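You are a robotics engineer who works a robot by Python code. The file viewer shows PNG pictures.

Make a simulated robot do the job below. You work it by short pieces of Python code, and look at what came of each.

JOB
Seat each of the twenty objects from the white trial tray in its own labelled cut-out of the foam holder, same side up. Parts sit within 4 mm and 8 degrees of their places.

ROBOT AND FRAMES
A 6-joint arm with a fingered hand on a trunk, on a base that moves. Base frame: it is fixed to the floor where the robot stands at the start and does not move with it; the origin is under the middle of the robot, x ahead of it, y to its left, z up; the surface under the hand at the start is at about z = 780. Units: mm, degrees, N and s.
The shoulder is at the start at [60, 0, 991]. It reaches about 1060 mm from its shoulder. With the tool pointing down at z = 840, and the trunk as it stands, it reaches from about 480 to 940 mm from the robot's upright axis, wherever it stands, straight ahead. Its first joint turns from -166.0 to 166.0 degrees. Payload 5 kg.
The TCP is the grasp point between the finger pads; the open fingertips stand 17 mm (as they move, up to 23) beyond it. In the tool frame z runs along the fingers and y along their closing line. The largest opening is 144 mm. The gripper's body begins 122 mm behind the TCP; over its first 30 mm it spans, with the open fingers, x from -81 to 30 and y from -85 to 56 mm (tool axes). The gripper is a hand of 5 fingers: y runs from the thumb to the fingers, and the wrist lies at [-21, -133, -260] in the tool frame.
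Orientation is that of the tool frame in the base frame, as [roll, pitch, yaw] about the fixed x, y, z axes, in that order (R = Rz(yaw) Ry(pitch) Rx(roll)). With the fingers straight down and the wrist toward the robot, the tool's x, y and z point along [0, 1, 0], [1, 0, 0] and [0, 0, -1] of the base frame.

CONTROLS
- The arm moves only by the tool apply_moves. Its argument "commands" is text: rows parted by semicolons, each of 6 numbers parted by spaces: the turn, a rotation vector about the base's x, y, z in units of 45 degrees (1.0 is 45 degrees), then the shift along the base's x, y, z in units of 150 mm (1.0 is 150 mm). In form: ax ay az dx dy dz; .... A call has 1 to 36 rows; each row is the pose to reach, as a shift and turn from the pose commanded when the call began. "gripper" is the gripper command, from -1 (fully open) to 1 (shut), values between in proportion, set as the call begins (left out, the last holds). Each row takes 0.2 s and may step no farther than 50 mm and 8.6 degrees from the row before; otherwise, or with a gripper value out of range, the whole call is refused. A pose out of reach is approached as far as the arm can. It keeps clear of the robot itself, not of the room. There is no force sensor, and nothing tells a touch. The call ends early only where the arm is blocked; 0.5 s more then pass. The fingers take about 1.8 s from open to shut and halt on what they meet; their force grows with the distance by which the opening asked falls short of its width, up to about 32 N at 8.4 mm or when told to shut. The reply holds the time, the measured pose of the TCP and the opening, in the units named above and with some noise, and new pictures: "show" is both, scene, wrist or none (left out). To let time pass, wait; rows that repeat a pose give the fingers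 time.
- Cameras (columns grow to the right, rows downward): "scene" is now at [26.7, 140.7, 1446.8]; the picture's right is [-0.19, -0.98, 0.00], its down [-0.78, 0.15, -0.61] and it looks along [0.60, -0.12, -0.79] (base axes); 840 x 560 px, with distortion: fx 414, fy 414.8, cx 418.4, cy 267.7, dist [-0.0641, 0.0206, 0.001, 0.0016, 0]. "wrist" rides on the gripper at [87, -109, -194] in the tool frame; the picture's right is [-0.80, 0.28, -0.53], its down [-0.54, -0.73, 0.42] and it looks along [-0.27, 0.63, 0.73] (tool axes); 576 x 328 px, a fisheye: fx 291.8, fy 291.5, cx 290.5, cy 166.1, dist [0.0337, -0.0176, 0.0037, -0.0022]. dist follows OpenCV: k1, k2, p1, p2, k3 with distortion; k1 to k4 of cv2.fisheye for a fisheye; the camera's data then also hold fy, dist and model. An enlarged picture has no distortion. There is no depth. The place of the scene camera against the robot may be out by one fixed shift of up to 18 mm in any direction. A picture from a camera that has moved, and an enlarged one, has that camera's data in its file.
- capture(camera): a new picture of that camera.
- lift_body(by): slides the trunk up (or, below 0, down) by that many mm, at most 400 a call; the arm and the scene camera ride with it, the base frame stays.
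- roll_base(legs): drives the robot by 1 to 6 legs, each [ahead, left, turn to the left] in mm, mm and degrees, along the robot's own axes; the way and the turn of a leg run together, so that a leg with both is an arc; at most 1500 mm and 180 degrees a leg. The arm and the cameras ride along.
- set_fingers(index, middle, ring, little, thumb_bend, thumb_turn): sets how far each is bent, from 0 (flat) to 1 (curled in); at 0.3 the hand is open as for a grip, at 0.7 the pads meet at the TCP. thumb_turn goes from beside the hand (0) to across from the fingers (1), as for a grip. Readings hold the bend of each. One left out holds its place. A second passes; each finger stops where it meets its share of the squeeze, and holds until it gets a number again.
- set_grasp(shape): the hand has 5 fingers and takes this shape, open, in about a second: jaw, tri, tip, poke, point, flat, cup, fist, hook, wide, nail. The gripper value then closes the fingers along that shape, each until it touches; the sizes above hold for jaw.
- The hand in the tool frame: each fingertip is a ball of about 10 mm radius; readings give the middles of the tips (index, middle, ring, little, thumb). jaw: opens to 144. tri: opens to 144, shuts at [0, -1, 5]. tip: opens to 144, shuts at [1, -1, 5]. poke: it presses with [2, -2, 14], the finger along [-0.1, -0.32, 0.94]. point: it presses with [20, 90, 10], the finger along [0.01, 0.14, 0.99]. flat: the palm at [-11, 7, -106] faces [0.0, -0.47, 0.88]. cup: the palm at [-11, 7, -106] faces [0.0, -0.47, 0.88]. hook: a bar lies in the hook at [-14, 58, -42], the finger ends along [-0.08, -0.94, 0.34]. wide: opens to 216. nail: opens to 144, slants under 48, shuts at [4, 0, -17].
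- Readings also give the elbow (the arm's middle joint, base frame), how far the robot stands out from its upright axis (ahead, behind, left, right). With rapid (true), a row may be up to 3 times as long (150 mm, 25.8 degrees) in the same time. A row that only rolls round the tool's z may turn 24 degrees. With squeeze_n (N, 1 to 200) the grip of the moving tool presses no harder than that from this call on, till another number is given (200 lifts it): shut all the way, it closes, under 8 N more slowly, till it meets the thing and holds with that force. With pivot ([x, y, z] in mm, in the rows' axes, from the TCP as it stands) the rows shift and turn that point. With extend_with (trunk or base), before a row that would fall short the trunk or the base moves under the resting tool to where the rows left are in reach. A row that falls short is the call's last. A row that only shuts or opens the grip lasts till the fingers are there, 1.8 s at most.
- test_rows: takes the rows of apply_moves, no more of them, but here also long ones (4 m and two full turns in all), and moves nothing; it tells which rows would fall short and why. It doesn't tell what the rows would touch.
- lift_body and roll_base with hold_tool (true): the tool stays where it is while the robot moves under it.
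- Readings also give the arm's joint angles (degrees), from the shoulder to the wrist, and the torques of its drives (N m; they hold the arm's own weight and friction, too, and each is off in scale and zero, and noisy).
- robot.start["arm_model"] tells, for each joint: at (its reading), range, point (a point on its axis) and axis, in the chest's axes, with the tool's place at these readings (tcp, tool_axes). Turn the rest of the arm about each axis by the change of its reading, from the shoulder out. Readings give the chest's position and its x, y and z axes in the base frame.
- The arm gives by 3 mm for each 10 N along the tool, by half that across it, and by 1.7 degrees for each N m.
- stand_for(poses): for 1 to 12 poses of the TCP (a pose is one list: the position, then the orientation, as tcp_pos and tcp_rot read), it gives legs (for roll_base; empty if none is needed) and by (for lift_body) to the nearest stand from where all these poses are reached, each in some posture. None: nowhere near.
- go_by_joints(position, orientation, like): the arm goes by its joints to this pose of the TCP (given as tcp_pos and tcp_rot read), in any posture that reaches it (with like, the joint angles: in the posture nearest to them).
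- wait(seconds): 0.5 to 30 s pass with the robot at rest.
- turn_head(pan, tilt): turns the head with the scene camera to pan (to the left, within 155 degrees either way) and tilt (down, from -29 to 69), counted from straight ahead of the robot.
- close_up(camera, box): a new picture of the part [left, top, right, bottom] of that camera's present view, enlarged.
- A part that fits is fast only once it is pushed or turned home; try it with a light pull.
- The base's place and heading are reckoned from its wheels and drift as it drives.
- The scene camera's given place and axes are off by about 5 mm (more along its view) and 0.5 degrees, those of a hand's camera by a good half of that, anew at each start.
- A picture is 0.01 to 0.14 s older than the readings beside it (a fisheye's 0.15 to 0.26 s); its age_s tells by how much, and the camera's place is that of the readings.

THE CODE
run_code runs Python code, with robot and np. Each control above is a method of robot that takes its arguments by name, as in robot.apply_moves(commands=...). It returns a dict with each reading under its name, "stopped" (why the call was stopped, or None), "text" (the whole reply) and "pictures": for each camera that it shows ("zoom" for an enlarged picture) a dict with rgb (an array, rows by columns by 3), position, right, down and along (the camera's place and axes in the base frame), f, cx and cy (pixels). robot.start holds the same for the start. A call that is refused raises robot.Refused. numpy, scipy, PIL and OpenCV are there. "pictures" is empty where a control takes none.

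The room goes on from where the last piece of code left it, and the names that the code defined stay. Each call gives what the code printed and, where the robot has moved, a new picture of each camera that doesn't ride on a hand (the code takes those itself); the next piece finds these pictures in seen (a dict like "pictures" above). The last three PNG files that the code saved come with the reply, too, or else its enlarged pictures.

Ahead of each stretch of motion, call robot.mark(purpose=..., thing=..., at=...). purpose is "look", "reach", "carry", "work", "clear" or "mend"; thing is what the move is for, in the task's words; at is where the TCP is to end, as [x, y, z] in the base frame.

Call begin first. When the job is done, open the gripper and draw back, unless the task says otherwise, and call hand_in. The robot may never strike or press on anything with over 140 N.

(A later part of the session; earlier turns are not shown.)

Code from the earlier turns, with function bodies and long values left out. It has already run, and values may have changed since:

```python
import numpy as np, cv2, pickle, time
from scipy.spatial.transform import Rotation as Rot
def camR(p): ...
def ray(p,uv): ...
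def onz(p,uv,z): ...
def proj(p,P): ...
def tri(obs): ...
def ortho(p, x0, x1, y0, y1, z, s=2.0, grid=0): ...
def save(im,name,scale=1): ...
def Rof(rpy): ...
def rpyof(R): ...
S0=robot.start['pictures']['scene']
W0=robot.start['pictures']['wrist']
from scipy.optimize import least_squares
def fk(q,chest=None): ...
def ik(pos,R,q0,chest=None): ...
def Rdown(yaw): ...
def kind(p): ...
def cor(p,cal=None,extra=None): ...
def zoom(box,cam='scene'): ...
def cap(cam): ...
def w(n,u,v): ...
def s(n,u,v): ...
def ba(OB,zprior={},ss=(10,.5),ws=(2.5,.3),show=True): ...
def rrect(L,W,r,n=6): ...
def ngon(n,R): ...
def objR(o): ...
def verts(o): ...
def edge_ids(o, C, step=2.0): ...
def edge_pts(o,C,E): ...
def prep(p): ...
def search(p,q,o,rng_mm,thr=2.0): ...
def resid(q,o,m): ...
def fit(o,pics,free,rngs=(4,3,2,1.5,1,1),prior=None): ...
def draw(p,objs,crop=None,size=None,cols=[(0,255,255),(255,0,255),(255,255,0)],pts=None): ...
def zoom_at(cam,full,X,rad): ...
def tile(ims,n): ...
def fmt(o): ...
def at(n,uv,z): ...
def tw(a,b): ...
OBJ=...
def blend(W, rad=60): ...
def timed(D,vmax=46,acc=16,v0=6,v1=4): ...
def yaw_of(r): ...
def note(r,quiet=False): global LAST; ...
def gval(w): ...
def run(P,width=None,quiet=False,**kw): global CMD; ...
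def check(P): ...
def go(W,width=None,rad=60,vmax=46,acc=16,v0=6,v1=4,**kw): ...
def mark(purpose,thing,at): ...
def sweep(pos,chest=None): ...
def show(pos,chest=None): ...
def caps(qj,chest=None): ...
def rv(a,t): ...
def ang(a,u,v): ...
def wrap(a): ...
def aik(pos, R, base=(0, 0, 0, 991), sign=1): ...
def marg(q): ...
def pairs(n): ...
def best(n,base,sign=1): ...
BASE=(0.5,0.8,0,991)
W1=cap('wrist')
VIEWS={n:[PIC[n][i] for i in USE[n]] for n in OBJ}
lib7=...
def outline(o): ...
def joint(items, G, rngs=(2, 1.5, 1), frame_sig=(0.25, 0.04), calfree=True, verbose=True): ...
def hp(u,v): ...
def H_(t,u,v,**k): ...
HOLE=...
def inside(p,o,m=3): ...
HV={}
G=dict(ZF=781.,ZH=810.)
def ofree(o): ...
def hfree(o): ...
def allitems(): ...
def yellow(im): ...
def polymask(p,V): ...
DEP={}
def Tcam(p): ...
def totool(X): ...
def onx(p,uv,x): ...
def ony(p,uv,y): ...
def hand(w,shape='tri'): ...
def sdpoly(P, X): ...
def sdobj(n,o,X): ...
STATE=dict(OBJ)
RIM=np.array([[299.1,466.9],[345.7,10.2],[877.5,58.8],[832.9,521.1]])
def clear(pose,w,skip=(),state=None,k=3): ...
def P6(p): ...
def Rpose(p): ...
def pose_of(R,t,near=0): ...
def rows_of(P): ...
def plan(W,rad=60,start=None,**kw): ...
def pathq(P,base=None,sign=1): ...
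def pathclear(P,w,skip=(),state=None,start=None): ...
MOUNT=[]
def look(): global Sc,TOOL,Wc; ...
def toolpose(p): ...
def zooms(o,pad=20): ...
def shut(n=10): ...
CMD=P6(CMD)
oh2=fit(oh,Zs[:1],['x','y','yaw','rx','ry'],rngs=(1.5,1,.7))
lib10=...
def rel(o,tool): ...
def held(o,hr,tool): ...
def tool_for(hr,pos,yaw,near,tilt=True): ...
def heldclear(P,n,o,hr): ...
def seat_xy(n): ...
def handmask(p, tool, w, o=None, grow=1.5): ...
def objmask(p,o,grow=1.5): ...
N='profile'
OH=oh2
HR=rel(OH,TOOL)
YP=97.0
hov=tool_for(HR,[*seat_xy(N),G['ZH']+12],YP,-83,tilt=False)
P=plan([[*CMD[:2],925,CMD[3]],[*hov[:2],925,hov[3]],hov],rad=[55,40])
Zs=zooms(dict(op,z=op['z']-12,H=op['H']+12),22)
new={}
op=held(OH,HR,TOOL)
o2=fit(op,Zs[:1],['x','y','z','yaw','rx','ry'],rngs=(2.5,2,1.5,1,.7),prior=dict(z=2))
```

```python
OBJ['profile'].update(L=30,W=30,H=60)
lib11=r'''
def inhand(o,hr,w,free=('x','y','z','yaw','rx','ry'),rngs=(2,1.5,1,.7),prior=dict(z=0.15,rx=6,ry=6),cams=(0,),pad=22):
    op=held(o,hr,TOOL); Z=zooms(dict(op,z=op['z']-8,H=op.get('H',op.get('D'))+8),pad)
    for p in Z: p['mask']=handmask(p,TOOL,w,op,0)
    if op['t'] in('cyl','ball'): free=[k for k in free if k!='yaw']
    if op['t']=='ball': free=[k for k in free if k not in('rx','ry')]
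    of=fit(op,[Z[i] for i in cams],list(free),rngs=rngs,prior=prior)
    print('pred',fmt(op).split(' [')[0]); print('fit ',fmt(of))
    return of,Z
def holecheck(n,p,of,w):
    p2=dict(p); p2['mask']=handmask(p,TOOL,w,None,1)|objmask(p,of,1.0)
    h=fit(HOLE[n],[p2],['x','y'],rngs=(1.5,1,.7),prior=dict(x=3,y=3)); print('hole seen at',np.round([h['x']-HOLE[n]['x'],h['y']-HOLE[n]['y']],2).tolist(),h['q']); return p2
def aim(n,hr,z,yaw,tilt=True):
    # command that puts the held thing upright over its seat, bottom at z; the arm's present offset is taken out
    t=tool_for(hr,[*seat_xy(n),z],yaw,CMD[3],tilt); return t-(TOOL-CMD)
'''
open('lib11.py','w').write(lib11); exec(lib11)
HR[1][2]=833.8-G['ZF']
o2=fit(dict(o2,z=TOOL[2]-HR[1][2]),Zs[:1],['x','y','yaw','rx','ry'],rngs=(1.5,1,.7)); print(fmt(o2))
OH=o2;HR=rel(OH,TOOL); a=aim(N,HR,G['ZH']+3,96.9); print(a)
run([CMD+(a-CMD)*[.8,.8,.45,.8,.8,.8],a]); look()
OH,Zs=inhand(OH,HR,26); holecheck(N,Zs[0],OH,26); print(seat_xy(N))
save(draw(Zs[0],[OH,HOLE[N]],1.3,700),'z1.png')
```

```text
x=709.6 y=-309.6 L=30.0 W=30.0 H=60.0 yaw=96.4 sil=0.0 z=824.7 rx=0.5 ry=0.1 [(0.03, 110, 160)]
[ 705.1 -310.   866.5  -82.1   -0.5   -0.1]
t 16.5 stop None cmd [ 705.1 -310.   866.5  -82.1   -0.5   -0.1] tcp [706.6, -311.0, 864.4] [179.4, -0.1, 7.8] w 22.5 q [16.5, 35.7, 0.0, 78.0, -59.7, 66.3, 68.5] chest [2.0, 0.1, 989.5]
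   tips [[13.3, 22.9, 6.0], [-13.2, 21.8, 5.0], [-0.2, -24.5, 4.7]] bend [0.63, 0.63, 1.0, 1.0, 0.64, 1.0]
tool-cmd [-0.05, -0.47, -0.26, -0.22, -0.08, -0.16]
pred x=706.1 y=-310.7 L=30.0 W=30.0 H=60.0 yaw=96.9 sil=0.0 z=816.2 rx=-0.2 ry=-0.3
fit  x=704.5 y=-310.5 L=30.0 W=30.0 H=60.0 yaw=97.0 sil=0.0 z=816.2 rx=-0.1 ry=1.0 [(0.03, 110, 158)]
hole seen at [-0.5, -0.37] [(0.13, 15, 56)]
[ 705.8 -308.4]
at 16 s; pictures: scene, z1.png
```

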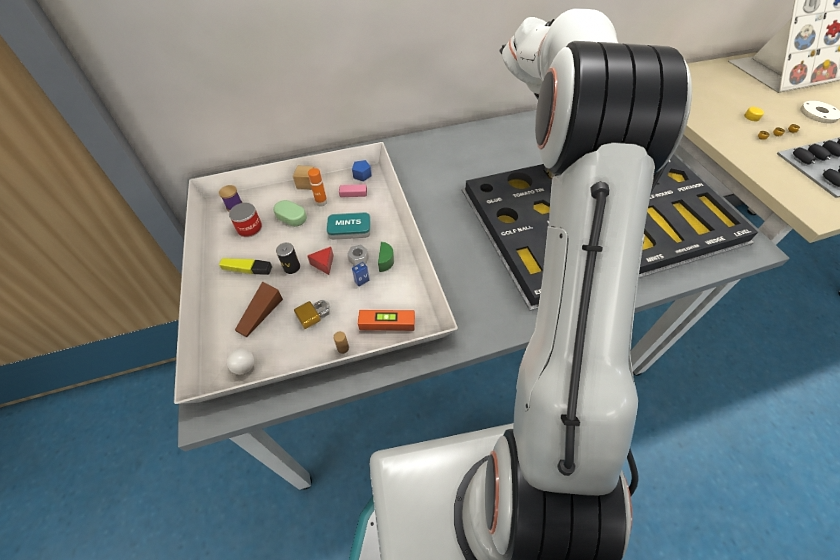

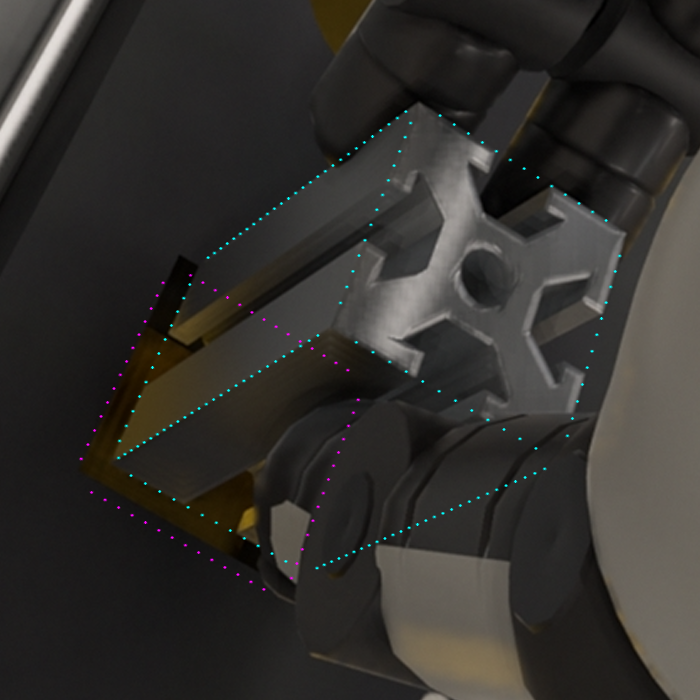

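```python
print(Wc['position'],Zs[0]['position'],Zs[0]['age_s'])
look(); print(Wc['position'],Wc['age_s'])
OH2,Z2=inhand(OH,rel(OH,TOOL),26); holecheck(N,Z2[0],OH2,26)
for n in ['tomato','spool','v9']:
    p=zooms(HOLE[n],15)[0]; h=fit(HOLE[n],[p],['x','y'],rngs=(1.5,1,.7)); print(n,h['x']-HOLE[n]['x'],h['y']-HOLE[n]['y'],h['q'])
save(np.hstack([Zs[0]['rgb'],Z2[0]['rgb']]),'z1.png',1.3)
```

```text
[ 775.5 -188.9 1059.2] [ 775.5 -188.9 1059.2] 0.171
tool-cmd [0.17, -0.55, -0.52, -0.2, -0.07, -0.15]
[ 775.5 -188.9 1059.2] 0.171
pred x=704.5 y=-310.5 L=30.0 W=30.0 H=60.0 yaw=97.0 sil=0.0 z=816.2 rx=-0.1 ry=1.0
fit  x=704.6 y=-310.5 L=30.0 W=30.0 H=60.0 yaw=97.0 sil=0.0 z=816.2 rx=-0.2 ry=1.0 [(0.03, 110, 154)]
hole seen at [-0.36, -0.42] [(0.09, 15, 56)]
tomato 0.030060991906907475 -1.933938732659584 [(0.12, 54, 72)]
spool -0.7838614374912822 -1.358012982771129 [(0.04, 36, 36)]
v9 -0.8589120629006857 -1.472415227634201 [(0.04, 38, 38)]
at 16 s; pictures: z1.png
```

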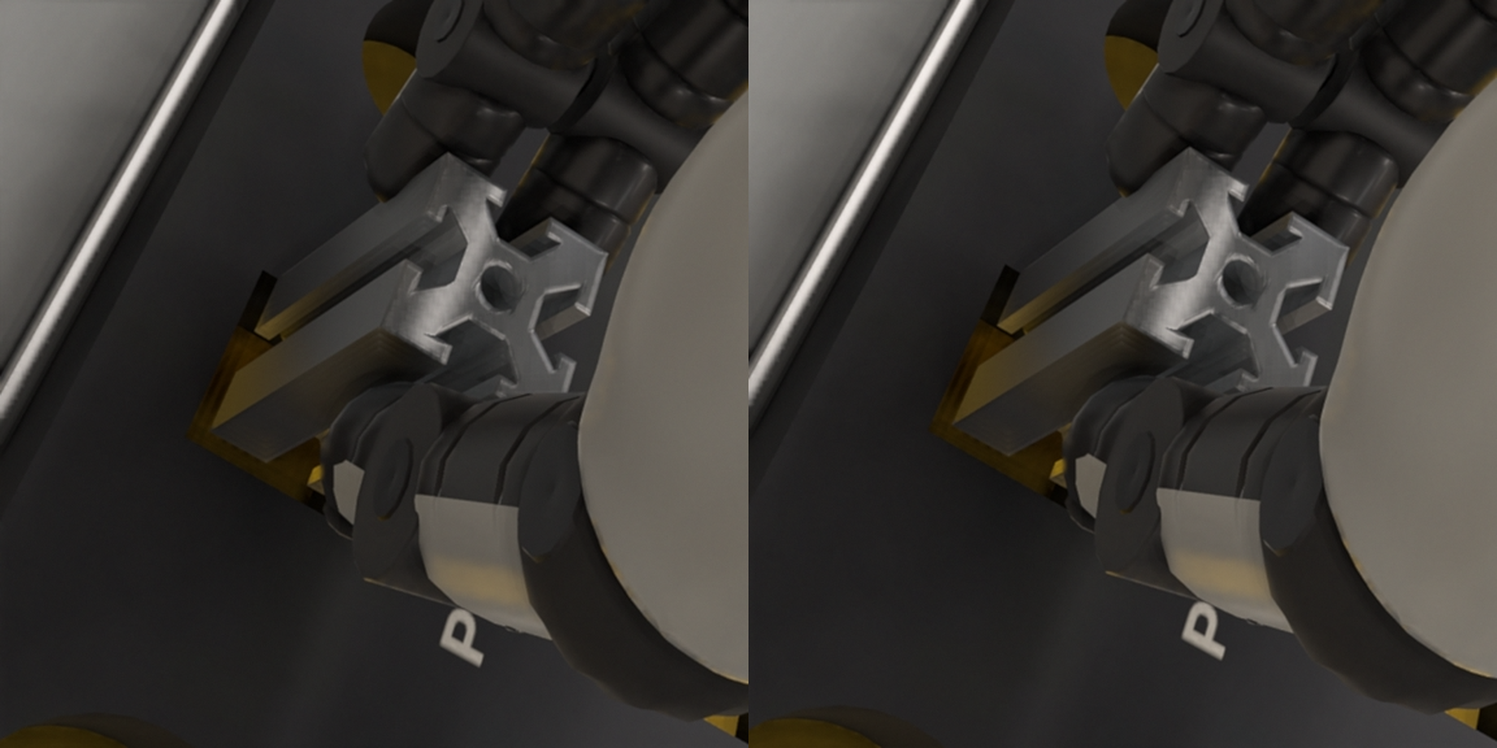

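```python
note(robot.wait(seconds=0.5))
look(); print(Wc['position'],Wc['age_s'])
OH2,Z2=inhand(OH,rel(OH,TOOL),26); holecheck(N,Z2[0],OH2,26)
for n in ['tomato','spool','v9']:
    p=zooms(HOLE[n],15)[0]; h=fit(HOLE[n],[p],['x','y'],rngs=(1.5,1,.7)); print(n,h['x']-HOLE[n]['x'],h['y']-HOLE[n]['y'],h['q'])
save(np.hstack([Zs[0]['rgb'],Z2[0]['rgb']]),'z1.png',1.3)
```

```text
t 17.0 stop None cmd [ 705.1 -310.   866.5  -82.1   -0.5   -0.1] tcp [706.5, -310.8, 864.3] [179.4, -0.1, 7.8] w 22.5 q [16.5, 35.7, 0.0, 77.9, -59.7, 66.4, 68.4] chest [2.0, 0.1, 989.5]
   tips [[13.3, 22.9, 6.0], [-13.2, 21.8, 5.0], [-0.2, -24.5, 4.7]] bend [0.63, 0.63, 1.0, 1.0, 0.64, 1.0]
tool-cmd [0.3, -0.42, -0.8, -0.19, -0.05, -0.09]
[ 775.7 -188.8 1059.1] 0.18
pred x=704.5 y=-310.5 L=30.0 W=30.0 H=60.0 yaw=97.0 sil=0.0 z=816.2 rx=-0.1 ry=1.0
fit  x=704.5 y=-310.3 L=30.0 W=30.0 H=60.0 yaw=97.0 sil=0.0 z=816.2 rx=-0.2 ry=1.1 [(0.03, 108, 157)]
hole seen at [-0.22, -0.25] [(0.18, 15, 56)]
tomato 0.2155420487468973 -2.058750383315896 [(0.04, 55, 72)]
spool -0.23734569041164377 -2.9934531618114306 [(0.07, 36, 36)]
v9 -0.4973220871036119 -0.957394164824791 [(0.02, 25, 38)]
at 17 s; pictures: scene, z1.png
```

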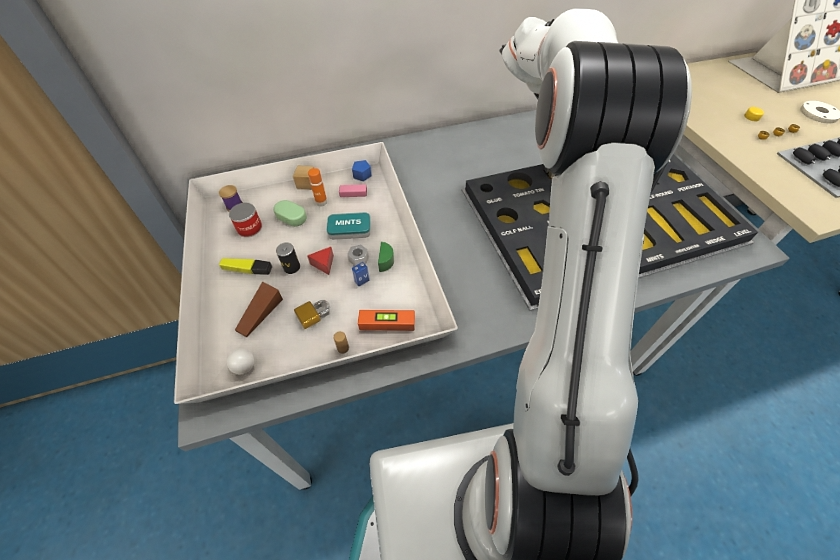

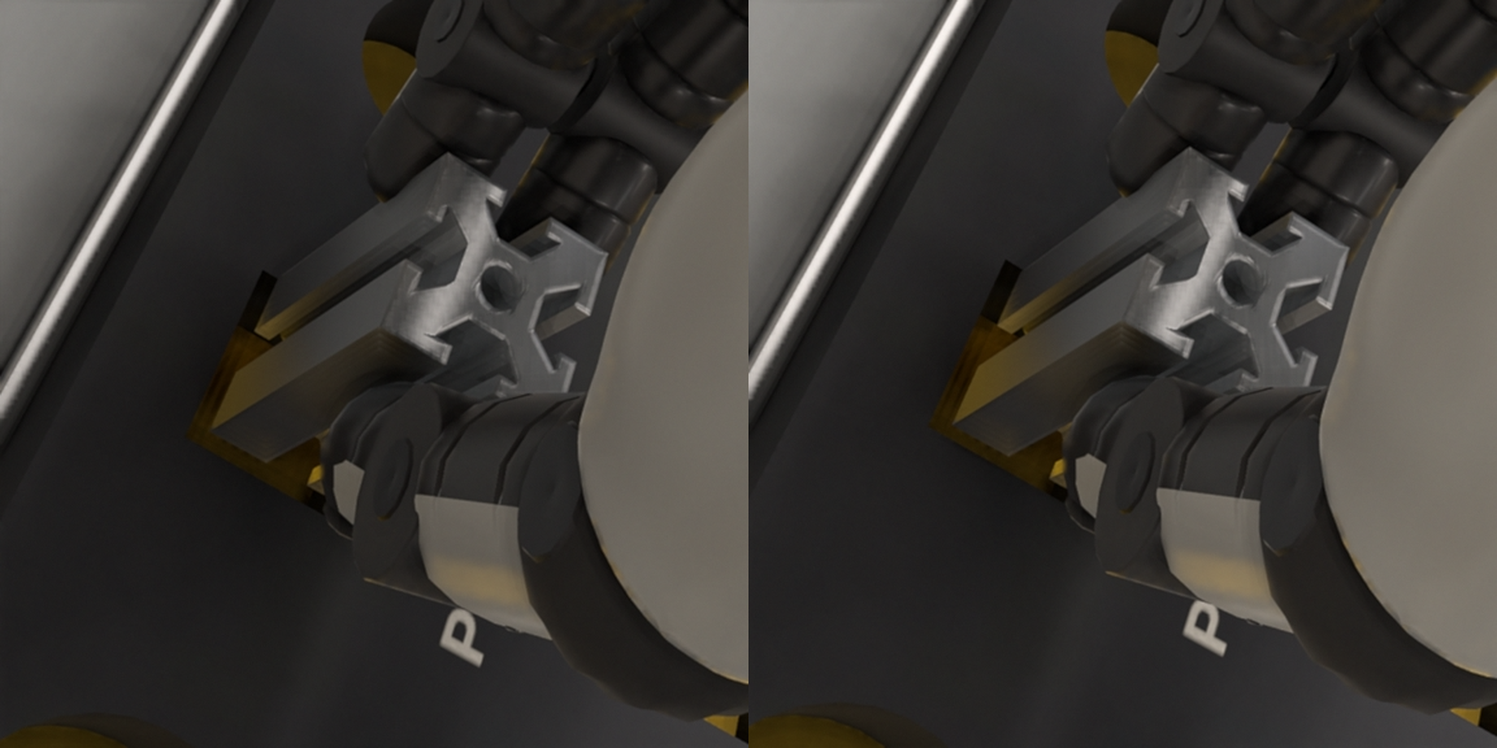

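```python
lib12=r'''
_HM=np.zeros((328,576),np.uint8)
cv2.fillPoly(_HM,[(np.array([(712,200),(750,172),(830,184),(950,249),(1060,319),(1152,394),(1152,660),(938,660),(893,590),(848,500),(745,566),(660,632),(585,605),(598,500),(634,415),(696,354),(752,326),(722,290)])/2).astype(np.int32)],1)
def staticmask(p):
    if p['cam']!='wrist': return np.zeros(p['rgb'].shape[:2],bool)
    h,w=p['rgb'].shape[:2]; g=np.stack(np.meshgrid(np.arange(0,w,4),np.arange(0,h,4)),-1).reshape(-1,2)
    d=ray(p,g)@camR(p).T; uv=proj(W0,W0['position']+100*d@camR(W0)); u=np.clip(uv.astype(int),0,[575,327])
    return cv2.resize(_HM[u[:,1],u[:,0]].reshape(len(range(0,h,4)),-1),(w,h),interpolation=cv2.INTER_NEAREST)>0
def armmask(p,qj,base):
    q=cor(p); Rb=rv(np.array([0,0,1.]),np.radians(base[2])); T,R,Pj=fk(qj,np.zeros(3)); m=np.zeros(p['rgb'].shape[:2],np.uint8)
    for a,b,r in [(Pj[0],Pj[1],75),(Pj[1],Pj[3],58),(Pj[3],Pj[4],68),(Pj[4],Pj[5],50),(Pj[5],Pj[6],48),(Pj[6],T+R@[-20,-10,-110],48)]:
        for t in np.linspace(0,1,9):
            c=Rb@(a+(b-a)*t)+[base[0],base[1],base[3]]; o=dict(t='ball',D=2*r,x=c[0],y=c[1],z=c[2]-r)
            X,_=edge_pts(o,q['position'],edge_ids(o,q['position']))
            X=X[((X-q['position'])@q['along'])/np.linalg.norm(X-q['position'],axis=1)>0.3]
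            if len(X)>3: cv2.fillConvexPoly(m,cv2.convexHull(np.clip(proj(q,X),-9000,9000).astype(np.int32)),1)
    return m>0
def occl(p,w,others=(),front=None):
    m=staticmask(p)|handmask(p,TOOL,w,front,1.5 if front is None else 0)
    if p['cam']=='scene': m|=armmask(p,LAST['joint angles'],BASE)
    q=cor(p)
    for o in others:
        c=np.array([o['x'],o['y'],o['z']])-q['position']
        if c@q['along']>0.35*np.linalg.norm(c): m|=objmask(p,o,1.0)
    return m
def visible(full,o,m):
    q=cor(full); uv=proj(q,verts(o)[0] if o['t']!='ball' else edge_pts(o,q['position'],edge_ids(o,q['position']))[0]); h,w=m.shape
    ok=(uv>0).all(1)&(uv<[w-1,h-1]).all(1); u=uv[ok].astype(int); return (~m[u[:,1],u[:,0]]).sum()/len(uv)
def holeviews(w,hold=(),must=None,maxn=9):
    occ=list(hold)+[STATE[n] for n in PLACED]; m=occl(Wc,w,occ); out={}
    ds=sorted((np.hypot(h['x']-TOOL[0],h['y']-TOOL[1]),n) for n,h in HOLE.items() if n not in PLACED and (n==must or visible(Wc,h,m)>0.3))
    for d,n in ds[:maxn]:
        p=zooms(HOLE[n],12)
        if p and p[0]['cam']=='wrist': p=p[0]; p['mask']=occl(p,w,occ); p['fsig']=WSIG; out[n]=p
    return out
def localize(pairs,rngs=(4,3,2,1.2,.8),sig=None,e0=None):
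    sig=np.repeat(WSIG if sig is None else sig,3); e=np.zeros(6) if e0 is None else e0.copy()
    for rg in rngs:
        M=[search(p,cor(p,extra=e),o,rg) for o,p in pairs]
        def f(x): return np.concatenate([resid(cor(p,extra=x),o,m)*m['w'] for (o,p),m in zip(pairs,M)]+[0.5*x/sig])
        s=least_squares(f,e,loss='cauchy',f_scale=max(.3,rg/4),max_nfev=10); e=s.x
    R=[np.abs(resid(cor(p,extra=e),o,m)) for (o,p),m in zip(pairs,M)]
    print('frame',np.round(e,2).tolist(),[(round(float(np.median(r)),2) if len(r) else None,len(r)) for r in R])
    for o,p in pairs: p['extra']=e.copy()
    return e
def truetool(p):
    # tool pose with this frame's own correction, but without the mount's
    return toolpose(cor(p,{'wrist':np.zeros(6)},p.get('extra',np.zeros(6))))
'''
open('lib12.py','w').write(lib12); exec(lib12)
WSIG=(1.0,0.15); PLACED=[]
for L in list(VIEWS.values())+list(HV.values()):
    for p in L: p['fsig']=WSIG if p['cam']=='wrist' else (0.6,0.06)
new['mints']['mask']=staticmask(new['mints'])
hv=holeviews(26,[OH2],N); print(list(hv))
e=localize([(HOLE[n],p) for n,p in hv.items()])
for n,p in hv.items(): HV[n].append(p)
def allitems(): return [(o,ofree(o),VIEWS[n],{'z':'ZF'}) for n,o in OBJ.items() if n!='profile']+[(o,hfree(o),HV[n],{'z':'ZH'}) for n,o in HOLE.items()]
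joint(allitems(),G,rngs=(1.5,1,1,.7),verbose=2)
for n in ['profile','tomato','v9','eraser']: print(fmt(HOLE[n]))
Wc['extra']=hv[N]['extra']; print('true tool - cmd',np.round(truetool(Wc)-CMD,2).tolist())
def shade(p):
    q=dict(p); im=p['rgb'].astype(float); im=255*(im/255)**0.6
    if 'mask' in p: im[p['mask']]=im[p['mask']]*.8+[40,0,0]
    q['rgb']=np.clip(im,0,255).astype(np.uint8); return q
save(tile([draw(shade(p),HOLE[n],1.5,380) for n,p in hv.items()],4),'z2.png')
```

```text
['profile', 'dbat', 'tomato', 'cork', 'spool', 'mints', 'v9']
frame [-0.56, 1.4, -0.84, -0.03, -0.07, -0.09] [(0.05, 27), (0.07, 11), (0.07, 53), (0.02, 22), (0.04, 36), (0.07, 50), (0.07, 38)]
median |r| 0.094 {'ZF': (784.11, np.float64(2.1)), 'ZH': (813.32, np.float64(2.07))}
scene [1.04, 8.21, 1.87, -0.11, -0.11, 0.21] +- [1.28, 1.5, 2.01, 0.05, 0.08, 0.09]
wrist [0.86, 1.78, -0.83, 0.33, 0.12, 0.17] +- [1.22, 1.08, 1.55, 0.1, 0.09, 0.1]
scene [  26.7  140.7 1446.8] [-0.25, 0.17, -0.32, 0.01, 0.01, 0.0]
wrist [ 347.5  372.9 1280.3] [0.0, 0.1, 0.12, 0.0, 0.03, 0.03]
wrist [ 576.   233.3 1079. ] [0.02, 0.15, -0.13, 0.07, 0.08, 0.07]
scene [  28.5  138.9 1447. ] [0.01, 0.03, 0.44, 0.0, 0.0, -0.01]
scene [  27.6  141.3 1446.8] [0.25, -0.17, -0.12, -0.02, -0.02, 0.01]
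wrist [ 782.2 -191.4 1068.2] [0.35, -0.61, 0.34, 0.04, -0.01, 0.01]
wrist [ 775.7 -188.8 1059.1] [-0.22, 0.64, -0.47, -0.02, -0.08, -0.06]
x=706.1 y=-308.8 z=813.3 H=0.0 hole=1.0 yaw=6.8 L=32.5 W=32.8 
x=695.8 y=-224.5 z=813.3 H=0.0 hole=1.0 yaw=6.7 D=56.9 
x=740.9 y=-599.6 z=813.3 H=0.0 hole=1.0 yaw=96.9 L=28.8 W=19.8 
x=472.2 y=-164.2 z=813.3 H=0.0 hole=1.0 yaw=6.9 L=65.0 W=27.0 
true tool - cmd [0.28, 0.58, -1.02, -0.12, 0.03, -0.09]
at 17 s; pictures: z2.png
```

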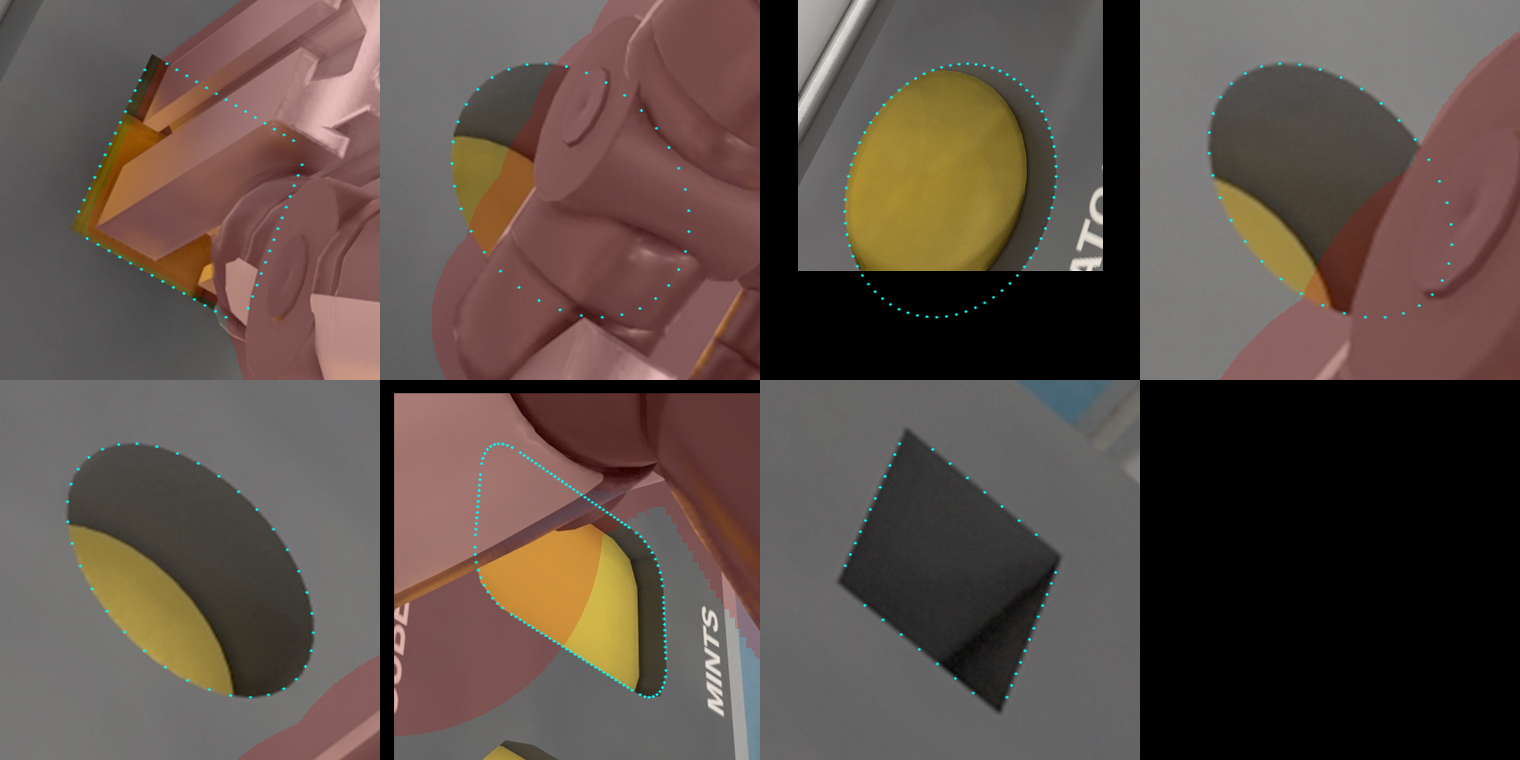

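```python
def zooms(o,pad=20,cams=('wrist','scene')):
    c=np.array([o['x'],o['y'],o['z']+o.get('H',o.get('D',0))/2]); rad=max(o.get('L',0),o.get('H',0),o.get('D',0),2*o.get('R',0))/2+pad; out=[]
    for cam,F in(('wrist',Wc),('scene',Sc)):
        if cam not in cams: continue
        p=zoom_at(cam,F,c,rad)
        if p is None: continue
        if 'extra' in F: p['extra']=F['extra'].copy()
        p['fsig']=WSIG if cam=='wrist' else (0.6,0.06); out.append(p)
    return out
TOOL=truetool(Wc); HR=rel(OH2,toolpose(Wc)); HR[1][2]=833.5-G['ZF']
OH,Zs=inhand(OH2,HR,26,prior=dict(z=0.3,rx=6,ry=6)); print('seat',seat_xy(N))
HR=rel(OH,TOOL); print(HR[1])
a=aim(N,HR,G['ZH']+2.5,96.9); b=aim(N,HR,G['ZH']-24+0.5,96.9); print(a-CMD,b)
save(draw(shade(Zs[0]),[OH,HOLE[N]],1.3,700),'z1.png')
```

```text
pred x=704.5 y=-309.3 L=30.0 W=30.0 H=60.0 yaw=97.1 sil=0.0 z=816.1 rx=-0.1 ry=1.1
fit  x=704.6 y=-308.7 L=30.0 W=30.0 H=60.0 yaw=97.1 sil=0.0 z=816.1 rx=-0.0 ry=1.1 [(0.03, 101, 155)]
seat [ 706.1 -308.8]
[-0.9 -1.3 49.4]
[ 0.6 -0.1 -0.3 -0.2  0.  -1.1] [ 705.7 -310.1  840.3  -82.3   -0.5   -1.2]
at 17 s; pictures: z1.png
```

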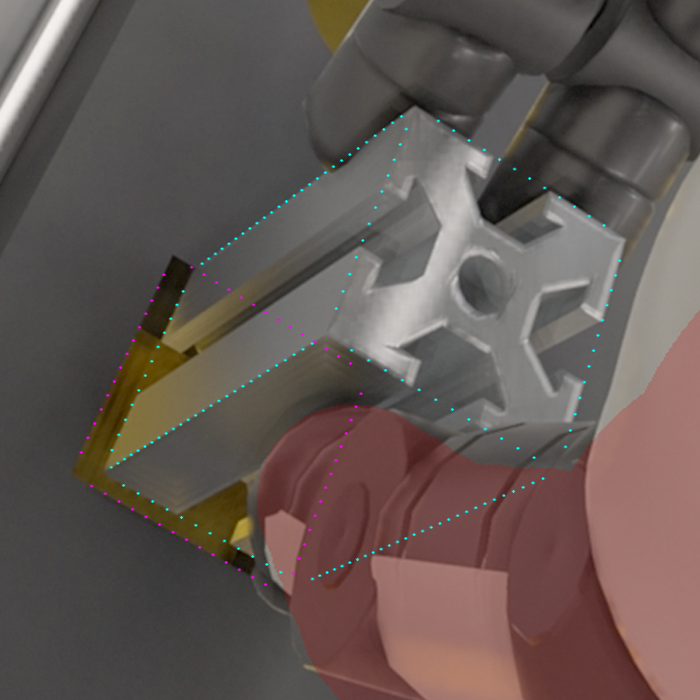

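```python
def insert(a,b):
    d=a[2]-b[2]; zs=[0,2.5,6]+list(np.linspace(6,d,max(2,int(np.ceil((d-6)/8))+1))[1:]) if d>8 else list(np.linspace(0,d,3))
    return run([np.r_[a[:2],a[2]-z,a[3:]] for z in zs])
insert(a,b); look(); print(LAST['joint torques'])
hv=holeviews(26,[held(OH,HR,TOOL)]); Wc['extra']=localize([(HOLE[n],p) for n,p in hv.items()]); TOOL=truetool(Wc); print(np.round(TOOL-CMD,2))
O3,Zs=inhand(dict(OH,nobot=1,noside=1),HR,26,free=('x','y','z','yaw'),prior=dict(z=3))
save(draw(shade(Zs[0]),[O3,HOLE[N]],1.5,700),'z1.png')
```

```text
t 18.5 stop None cmd [ 705.7 -310.1  840.3  -82.3   -0.5   -1.2] tcp [705.2, -311.3, 840.4] [179.4, -0.8, 7.7] w 22.7 q [16.5, 36.9, 0.0, 80.1, -60.4, 62.7, 72.8] chest [2.0, 0.1, 989.6]
   tips [[12.4, 22.7, 6.0], [-13.2, 21.8, 5.0], [-0.2, -24.5, 4.7]] bend [0.63, 0.63, 1.0, 1.0, 0.64, 1.0]
tool-cmd [-0.11, -0.19, -1.64, 0.05, -0.05, 0.36]
[0.21, -34.28, 1.15, -15.54, -1.95, -0.62, 0.1]
frame [0.61, -0.25, -1.56, 0.02, 0.01, -0.02] [(0.04, 51), (0.02, 19), (0.05, 36), (0.03, 38)]
[-0.2  0.4 -0.   0.1 -0.1  0.4]
pred x=705.2 y=-309.1 L=30.0 W=30.0 H=60.0 yaw=97.1 sil=0.0 z=790.8 rx=-0.1 ry=0.5 nobot=1.0 noside=1.0
fit  x=705.4 y=-309.1 L=30.0 W=30.0 H=60.0 yaw=97.0 sil=0.0 z=790.6 rx=-0.1 ry=0.5 nobot=1.0 noside=1.0 [(0.05, 43, 52)]
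at 18 s; pictures: scene, z1.png
```

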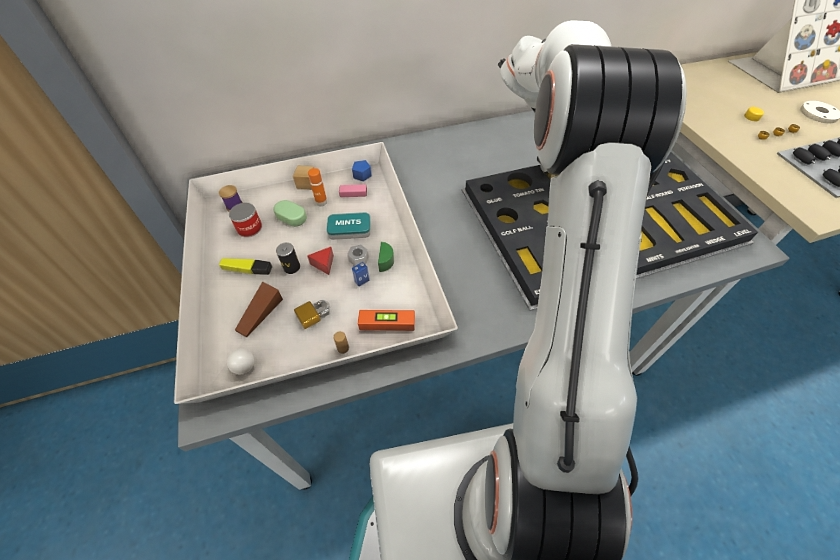

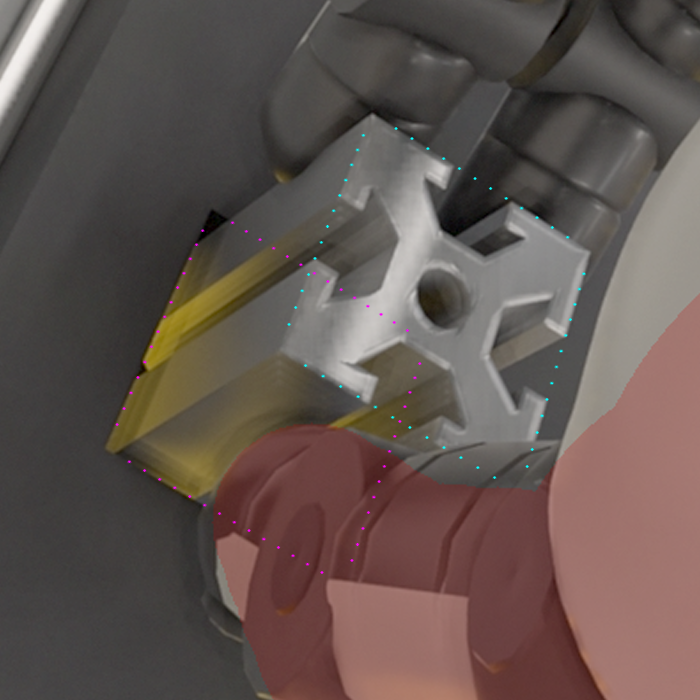

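```python
STATE=dict(OBJ); STATE['profile']=dict(O3,z=G['ZH']-24,rx=0,ry=0,nobot=0,noside=0); PLACED=['profile']
DEP['cork']=20.
GR=dict(glue=(66,26),tomato=(35,55),dbat=(44,33.6),cork=(34,20.4),spool=(31.5,38),v9=(34,16),ball=(21,42.6),cube=(29,40),triangle=(22.5,44),half=(23.5,27),pentagon=(22.5,43),nut=(16,35),level=(18,29),mints=(15.5,55),soap=(13.5,45),padlock=(14.5,40),eraser=(12,24),hl=(11.8,26),wedge=(16,37))
def goff(n,gy):
    # grasp point in the object's own frame
    o=OBJ[n]; d=np.array([np.cos(np.radians(gy-o.get('yaw',0))),np.sin(np.radians(gy-o.get('yaw',0)))])
    if n=='wedge': return np.array([19.,0])
    if n=='hl': return np.array([2.,0])
    if n=='triangle': return d*((2*(10-0)+o['R']-12.5*np.sqrt(3)-(o['R']/2+10))/2)
    if n=='pentagon': return d*(((o['R']+10/np.cos(np.radians(36))-12.5*np.tan(np.radians(36)))-(o['R']*np.cos(np.radians(36))+10))/2)
    if o['t'] in('cyl','ball'):
        r=o['D']/2+10-(3 if n=='spool' else 0); return d*(np.sqrt(r*r-12.5**2)-r)/2
    return np.zeros(2)
def gpose(n,gy,o=None):
    o=OBJ[n] if o is None else o; v=objR(dict(yaw=OBJ[n].get('yaw',0)))[:2,:2]@goff(n,gy)
    return P6([o['x']+v[0],o['y']+v[1],G['ZF']+GR[n][0]+5.5,gy])
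def ppose(n,gy,py):
    v=objR(dict(yaw=OBJ[n].get('yaw',0)+py-gy))[:2,:2]@goff(n,gy); zc=GR[n][0]
    return P6([*(seat_xy(n)+v),G['ZH']+max(zc-DEP[n],11.5)+5.5,py])
h=6.9
def pairs(n):
    o=OBJ[n]; y=o.get('yaw',0)
    if o['t'] in('cyl','ball'): L=[(a,b) for a in range(-90,91,15) for b in range(-90,31,15)]
    elif n in('eraser','soap','mints','level'): L=[(y+a,h+b) for a in(90,-90) for b in(90,-90)]
    elif n=='v9': L=[(y+a,h+b) for a in(90,-90) for b in(0,180)]+[(y+a,h+b) for a in(0,180) for b in(90,-90)]
    elif n in('padlock','hl'): L=[(y+a,h+a) for a in(90,-90)]
    elif n=='wedge': L=[(y+a,h+180+a) for a in(90,-90)]
    elif n=='cube': L=[(y+90*a,h+90*b) for a in range(4) for b in range(4)]
    elif n=='nut': L=[(y+30*c+60*a,h+30+30*c+60*b) for a in range(6) for b in range(6) for c in(0,1)]
    elif n=='triangle': L=[(y+120*a,h+120*b) for a in range(3) for b in range(3)]
    elif n=='pentagon': L=[(y+72*a,h+72*b) for a in range(5) for b in range(5)]
    elif n=='half': L=[(y+a,h+a) for a in(0,180)]
    return [(round(float(wrap(a)),1),round(float(wrap(b)),1)) for a,b in L]
for n in GR:
    ys=sorted(set(a for a,b in pairs(n)))
    if len(ys)>8: ys=ys[::2] if n!='nut' else ys
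    print(n,' | '.join('%d m%d %s'%(y,marg(aik(gpose(n,y)[:3],Rdown(y),BASE)),','.join('%s %d'%c for c in clear(gpose(n,y),GR[n][1]+16,[n]) if c[1]<8)) for y in ys))
```

```text
glue -90 m0  | -60 m41  | -30 m44  | 0 m19  | 30 m17  | 60 m42  | 90 m31 
tomato -90 m-99  | -60 m19  | -30 m47  | 0 m27 spool 0 | 30 m12 spool -3 | 60 m29 spool 4 | 90 m36 
dbat -90 m52  | -60 m55 triangle 5 | -30 m40  | 0 m18  | 30 m0  | 60 m21  | 90 m48 triangle 6
cork -90 m27  | -60 m16 level 6 | -30 m5 rim -2,level 6 | 0 m-4 rim -7 | 30 m-7 rim -5 | 60 m-1 rim 5 | 90 m8 
spool -90 m-99  | -60 m-99  | -30 m8 rim 4 | 0 m35 rim 0 | 30 m24 rim 0,tomato 0 | 60 m26  | 90 m-99 
v9 -152 m35  | -62 m28 half 2 | 28 m0 nut 5 | 118 m17 half 4
ball -90 m50  | -60 m43  | -30 m30 rim -1 | 0 m18 rim -10 | 30 m6 rim -6 | 60 m0  | 90 m20 
cube -107 m-99 wall -39,glue -7 | -17 m36 rim -11 | 72 m15 rim -4 | 162 m-99 wall -69,rim -11
triangle -163 m31  | -43 m36  | 76 m37 dbat -21,nut 5
half -103 m47 nut 0 | 76 m32 nut -4
pentagon -179 m-99 wall -63,rim -12,eraser 1 | -107 m-99 wall -28,rim 1 | -35 m40 rim -12,eraser 6 | 36 m29 rim -10 | 108 m-99 rim 6
nut -174 m24 v9 -17,mints 4 | -144 m42 half -11,v9 -4 | -114 m55 half -13,triangle 0,v9 0 | -84 m48 half -15,triangle 0 | -54 m33 half -5,mints 7 | -24 m22 mints -3,v9 0 | 5 m-1 v9 -15,mints -4 | 35 m6 mints -1,half 0,triangle 6 | 65 m30 triangle -10,half -7 | 95 m35 triangle -10,half -6 | 125 m11 triangle -3,half 7 | 155 m-2 v9 -12,mints 5
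level -11 m-6 rim 7 | 168 m3 rim -1
mints -6 m10  | 173 m17 nut 0
soap -42 m53 glue -10 | 137 m-99 glue 1,tomato 4
padlock -156 m20  | 23 m-3 wedge 2
eraser -8 m14 pentagon -15 | 171 m-99 glue -15,wall -4,pentagon -1
hl -17 m39  | 162 m-6 
wedge -129 m36 padlock 3 | 50 m1
at 18 s; pictures: none, as the robot has not moved
```

```python
CAND=dict(glue=[(a,b) for a in(-60,-30,60) for b in(-83,-53,7)],tomato=[(a,b) for a in(-45,-30,75) for b in(-83,-53,7)],spool=[(60,b) for b in(-83,-53,-30,7)],dbat=[(a,b) for a in(-45,-30,60) for b in(-83,-53,7)],
cork=[(a,b) for a in(-90,-75) for b in(-83,-53,7)],ball=[(a,b) for a in(-75,-60) for b in(-83,-53)],v9=[(-152,7)],cube=[(72.8,7),(72.8,-83)],pentagon=[(108.9,-65),(108.9,7)],triangle=[(-43.6,7),(-43.6,-113)],half=[(-103.4,7)],nut=[(-24.8,-83),(-24.8,37),(-24.8,-23)],
level=[(-11.7,-83),(168.3,-83)],mints=[(-7,-83)],soap=[(-43,-83)],padlock=[(-156,-83)],eraser=[(-9,-83),(-9,97)],hl=[(162.6,-83),(-17.4,97)],wedge=[(50.7,-83)])
def mrg(n,base):
    best=-99
    for a,b in CAND[n]:
        g=gpose(n,a);p=ppose(n,a,b)
        best=max(best,min(marg(aik(x[:3]+[0,0,dz],Rdown(x[3]),base)) for x in(g,p) for dz in(0,50)))
    return best
res={}
for bx in (0,40,80,120):
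    for by in (0,-40,-80,-120):
        for cz in (991,930,880):
            b=(bx,by,0,cz); res[b]={n:mrg(n,b) for n in CAND}
for b,r in res.items():
    bad={n:int(v) for n,v in r.items() if v<6}
    if len(bad)<=4 or b[:2]==(0,0): print(b,bad)
```

```text
(0, 0, 0, 991) {'v9': -99, 'pentagon': -99, 'level': 3, 'hl': -6, 'wedge': 1}
(0, 0, 0, 930) {'v9': -99, 'cube': -99, 'pentagon': -99, 'hl': -99}
(0, 0, 0, 880) {'spool': -99, 'v9': -99, 'cube': -99, 'pentagon': -99, 'hl': -99}
(40, 0, 0, 930) {'v9': -99, 'pentagon': -99, 'level': 4, 'hl': -6}
(40, 0, 0, 880) {'v9': -99, 'pentagon': -99, 'hl': -6}
(40, -40, 0, 991) {'v9': -99, 'pentagon': -99, 'level': -2, 'wedge': -2}
(40, -40, 0, 930) {'v9': -99, 'pentagon': -99, 'level': 0, 'hl': -5}
(40, -40, 0, 880) {'v9': -99, 'pentagon': -99, 'level': 2, 'hl': -99}
(40, -80, 0, 930) {'v9': -99, 'pentagon': -99, 'level': 1}
(40, -120, 0, 930) {'spool': -99, 'cube': 2, 'pentagon': -99, 'hl': 4}
(40, -120, 0, 880) {'spool': -99, 'v9': -99, 'cube': -99, 'pentagon': -99}
(80, 0, 0, 880) {'v9': -99, 'pentagon': -99, 'level': 5, 'hl': -7}
(80, -40, 0, 880) {'v9': -99, 'pentagon': -99, 'level': 0, 'hl': -6}
(80, -80, 0, 991) {'level': -6, 'padlock': 1, 'eraser': 4, 'wedge': -5}
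(80, -80, 0, 930) {'pentagon': -99, 'level': -2, 'padlock': 5, 'wedge': 4}
(80, -80, 0, 880) {'v9': -99, 'pentagon': -99, 'level': 2, 'hl': 0}
(80, -120, 0, 880) {'spool': 5, 'pentagon': -99}
(120, 0, 0, 880) {'v9': -99, 'level': 3, 'eraser': 5, 'hl': -1}
(120, -80, 0, 930) {'level': -4, 'padlock': 0, 'eraser': 1, 'wedge': 4}
(120, -80, 0, 880) {'level': 0, 'padlock': 4}
(120, -120, 0, 930) {'level': 0, 'soap': 4, 'padlock': 0, 'wedge': 5}
(120, -120, 0, 880) {'level': 4, 'padlock': 4}
at 18 s; pictures: none, as the robot has not moved
```

```python
lib13=r'''
MOUNT2=[]
def mount():
    L=MOUNT+MOUNT2+MOUNT2
    return Rot.from_matrix(np.array([m[0] for m in L])).mean().as_matrix(),np.mean([m[1] for m in L],0)
def toolpose(p):
    Rm,tm=mount(); Rc,c=Tcam(p); R=Rc@Rm.T; return pose_of(R,c-R@tm,CMD[3])
def look(learn=True):
    global Wc,Sc,TOOL
    Wc=cap('wrist');Sc=cap('scene'); Rc,c=Tcam(Wc)
    raw=toolpose(Wc)-CMD; good=np.abs(raw[:3]).max()<3.5 and np.abs(raw[3:]).max()<1
    if learn:
        R=Rof(LAST['tcp_rot']); MOUNT.append((R.T@Rc,R.T@(c-LAST['tcp_pos'])))
        if good: R=Rpose(CMD); MOUNT2.append((R.T@Rc,R.T@(c-CMD[:3])))
    Rm,tm=mount(); t=toolpose(Wc); t=t+(CMD-t)*(np.array([.6,.6,.6,.3,.3,.3]) if good else 0); R=Rpose(t)
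    e=np.r_[Rc.T@(R@tm+t[:3]-c),np.degrees(Rot.from_matrix(Rc.T@R@Rm).as_rotvec())]
    Wc['extra']=e;Wc['e0']=e.copy(); TOOL=truetool(Wc); print('raw tool-cmd',np.round(raw,1).tolist(),'' if good else 'LARGE')
def zooms(o,pad=20,cams=('wrist','scene')):
    c=np.array([o['x'],o['y'],o['z']+o.get('H',o.get('D',0))/2]); rad=max(o.get('L',0),o.get('H',0),o.get('D',0),2*o.get('R',0))/2+pad; out=[]
    for cam,F in(('wrist',Wc),('scene',Sc)):
        if cam not in cams: continue
        p=zoom_at(cam,F,c,rad)
        if p is None: continue
        for k in('extra','e0'):
            if k in F: p[k]=F[k].copy()
        p['fsig']=WSIG if cam=='wrist' else (0.6,0.06); out.append(p)
    return out
def localize(pairs,rngs=(3,2,1.2,.8)):
    global TOOL
    sig=np.repeat(WSIG,3); e0=Wc['e0']; e=e0.copy()
    for rg in rngs:
        M=[search(p,cor(p,extra=e),o,rg) for o,p in pairs]
        def f(x): return np.concatenate([resid(cor(p,extra=x),o,m)*m['w'] for (o,p),m in zip(pairs,M)]+[0.5*(x-e0)/sig])
        s=least_squares(f,e,loss='cauchy',f_scale=max(.3,rg/4),max_nfev=10); e=s.x
    R=[np.abs(resid(cor(p,extra=e),o,m)) for (o,p),m in zip(pairs,M)]
    for o,p in pairs: p['extra']=e.copy()
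    Wc['extra']=e.copy(); TOOL=truetool(Wc)
    print('located tool-cmd',np.round(TOOL-CMD,2).tolist(),[(round(float(np.median(r)),2) if len(r) else None,len(r)) for r in R])
def holeviews(w,hold=(),must=None,maxn=7):
    occ=list(hold)+[STATE[n] for n in PLACED]; m=occl(Wc,w,occ); out={}
    ds=sorted((np.hypot(h['x']-TOOL[0],h['y']-TOOL[1]),n) for n,h in HOLE.items() if n not in PLACED and (n==must or visible(Wc,h,m)>0.3))
    for d,n in ds[:maxn]:
        p=zooms(HOLE[n],12,('wrist',))
        if p: p=p[0]; p['mask']=occl(p,w,occ); out[n]=p
    return out
def handmask(p,tool,w,o=None,grow=1.5):
    q=cor(p); S=hand(w); X=S[:,:3]@Rpose(tool).T+tool[:3]; m=np.zeros(p['rgb'].shape[:2],np.uint8)
    dep=(X-q['position'])@q['along']; uv=proj(q,X)
    for u,d,s,x in zip(uv,dep,S,X):
        r=s[3]; thumb=s[1]<0 and abs(s[0])<1 and s[2]>-70
        if d<60 or (p['cam']=='wrist' and s[2]<-70 and s[1]<20): continue
        if o is not None:
            if p['cam']=='wrist' and not thumb: continue
            if p['cam']=='scene' and np.linalg.norm(x-q['position'])>np.linalg.norm(np.array([o['x'],o['y'],o['z']+o.get('H',40)*.8])-q['position'])+5: continue
        cv2.circle(m,(int(u[0]),int(u[1])),int((r+grow+(2 if thumb else 0))*q['f']/d),1,-1)
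    return m>0
def options(n,cur,wo=14,wr=12,base=None,L=None,top=4):
    base=BASE if base is None else base; out=[]; cg={};cp={}
    for a,b in (pairs(n) if L is None else L):
        if a not in cg: g=gpose(n,a); cg[a]=(min(marg(aik(g[:3]+[0,0,d],Rdown(a),base)) for d in(0,60)),clear(g,GR[n][1]+wo,[n])[0])
        if b not in cp: p=ppose(n,a,b); cp[b]=(min(marg(aik(p[:3]+[0,0,d],Rdown(b),base)) for d in(0,60)),clear(p,GR[n][1]+wr,[n])[0])
        m=min(cg[a][0],cp[b][0]);c=min(cg[a][1][1],cp[b][1][1])
        out.append((min(m,20)*3+min(c,12)*8-0.1*max(abs(a-cur),60)-0.1*max(abs(a-b),60)-.02*abs(b+60),a,b,int(cg[a][0]),int(cp[b][0]),cg[a][1],cp[b][1]))
    for r in sorted(out,reverse=True)[:top]: print('  ',n,r[1:])
    return sorted(out,reverse=True)[0][1:3]
def safe(P,w,skip=(),need=3,hold=None,mmin=3):
    Q=[aik(p[:3],Rpose(p),BASE) for p in np.vstack([CMD,P])]; assert all(q is not None for q in Q),'unreachable'
    Q=np.array(Q); c=pathclear(P,w,skip); hc=heldclear(P,*hold) if hold else []; t=check(P).split('\n')[0]
    step=np.abs(np.diff(Q,axis=0)).max(); mg=min(marg(q) for q in Q)
    print('path: rows',len(P),'margin %.0f step %.0f'%(mg,step),c,hc,t)
    assert t.startswith('every') and c[0][1]>=need and (not hc or hc[0][1]>=need) and step<28 and mg>=mmin,'path check'
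'''
open('lib13.py','w').write(lib13); exec(lib13)
exec(lib7.replace("p.get('fsig',frame_sig)[i//3],0.)","p.get('fsig',frame_sig)[i//3],p.get('e0',np.zeros(6))[i])").split("def joint")[1].join(["def joint",""]))
WSIG=(0.7,0.13)
print('trunk box corner',tw((S0,(374,457)),(W1,(319,110))))
for n in ['dbat','tomato','ball','cork']: options(n,CMD[3])
```

```text
trunk box corner [176.9 180.3 792.7]
   dbat (-30.0, -15.0, 40, 21, ('triangle', 17.3), ('profile', 37.7))
   dbat (-30.0, 0.0, 40, 33, ('triangle', 17.3), ('profile', 43.4))
   dbat (-30.0, 15.0, 40, 37, ('triangle', 17.3), ('profile', 34.6))
   dbat (-15.0, -15.0, 32, 21, ('triangle', 24.7), ('profile', 37.7))
   tomato (-30.0, 15.0, 44, 29, ('soap', 18.2), ('profile', 32.2))
   tomato (-45.0, 15.0, 31, 29, ('soap', 12.5), ('profile', 32.2))
   tomato (-30.0, 30.0, 44, 43, ('soap', 18.2), ('profile', 39.2))
   tomato (-15.0, 15.0, 41, 29, ('spool', 12.6), ('profile', 32.2))
   ball (-60.0, -60.0, 43, 29, ('rim', 18.0), ('profile', 87.6))
   ball (-75.0, -60.0, 50, 29, ('rim', 13.1), ('profile', 87.6))
   ball (-60.0, -75.0, 43, 34, ('rim', 18.0), ('profile', 93.9))
   ball (-75.0, -75.0, 50, 34, ('rim', 13.1), ('profile', 93.9))
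   cork (-90.0, -60.0, 27, 29, ('rim', 9.4), ('profile', 73.7))
   cork (-90.0, -45.0, 27, 21, ('rim', 9.4), ('profile', 81.1))
   cork (-90.0, -75.0, 27, 37, ('rim', 9.4), ('profile', 70.3))
   cork (-90.0, -30.0, 27, 21, ('rim', 9.4), ('profile', 91.3))
at 18 s; pictures: none, as the robot has not moved
```

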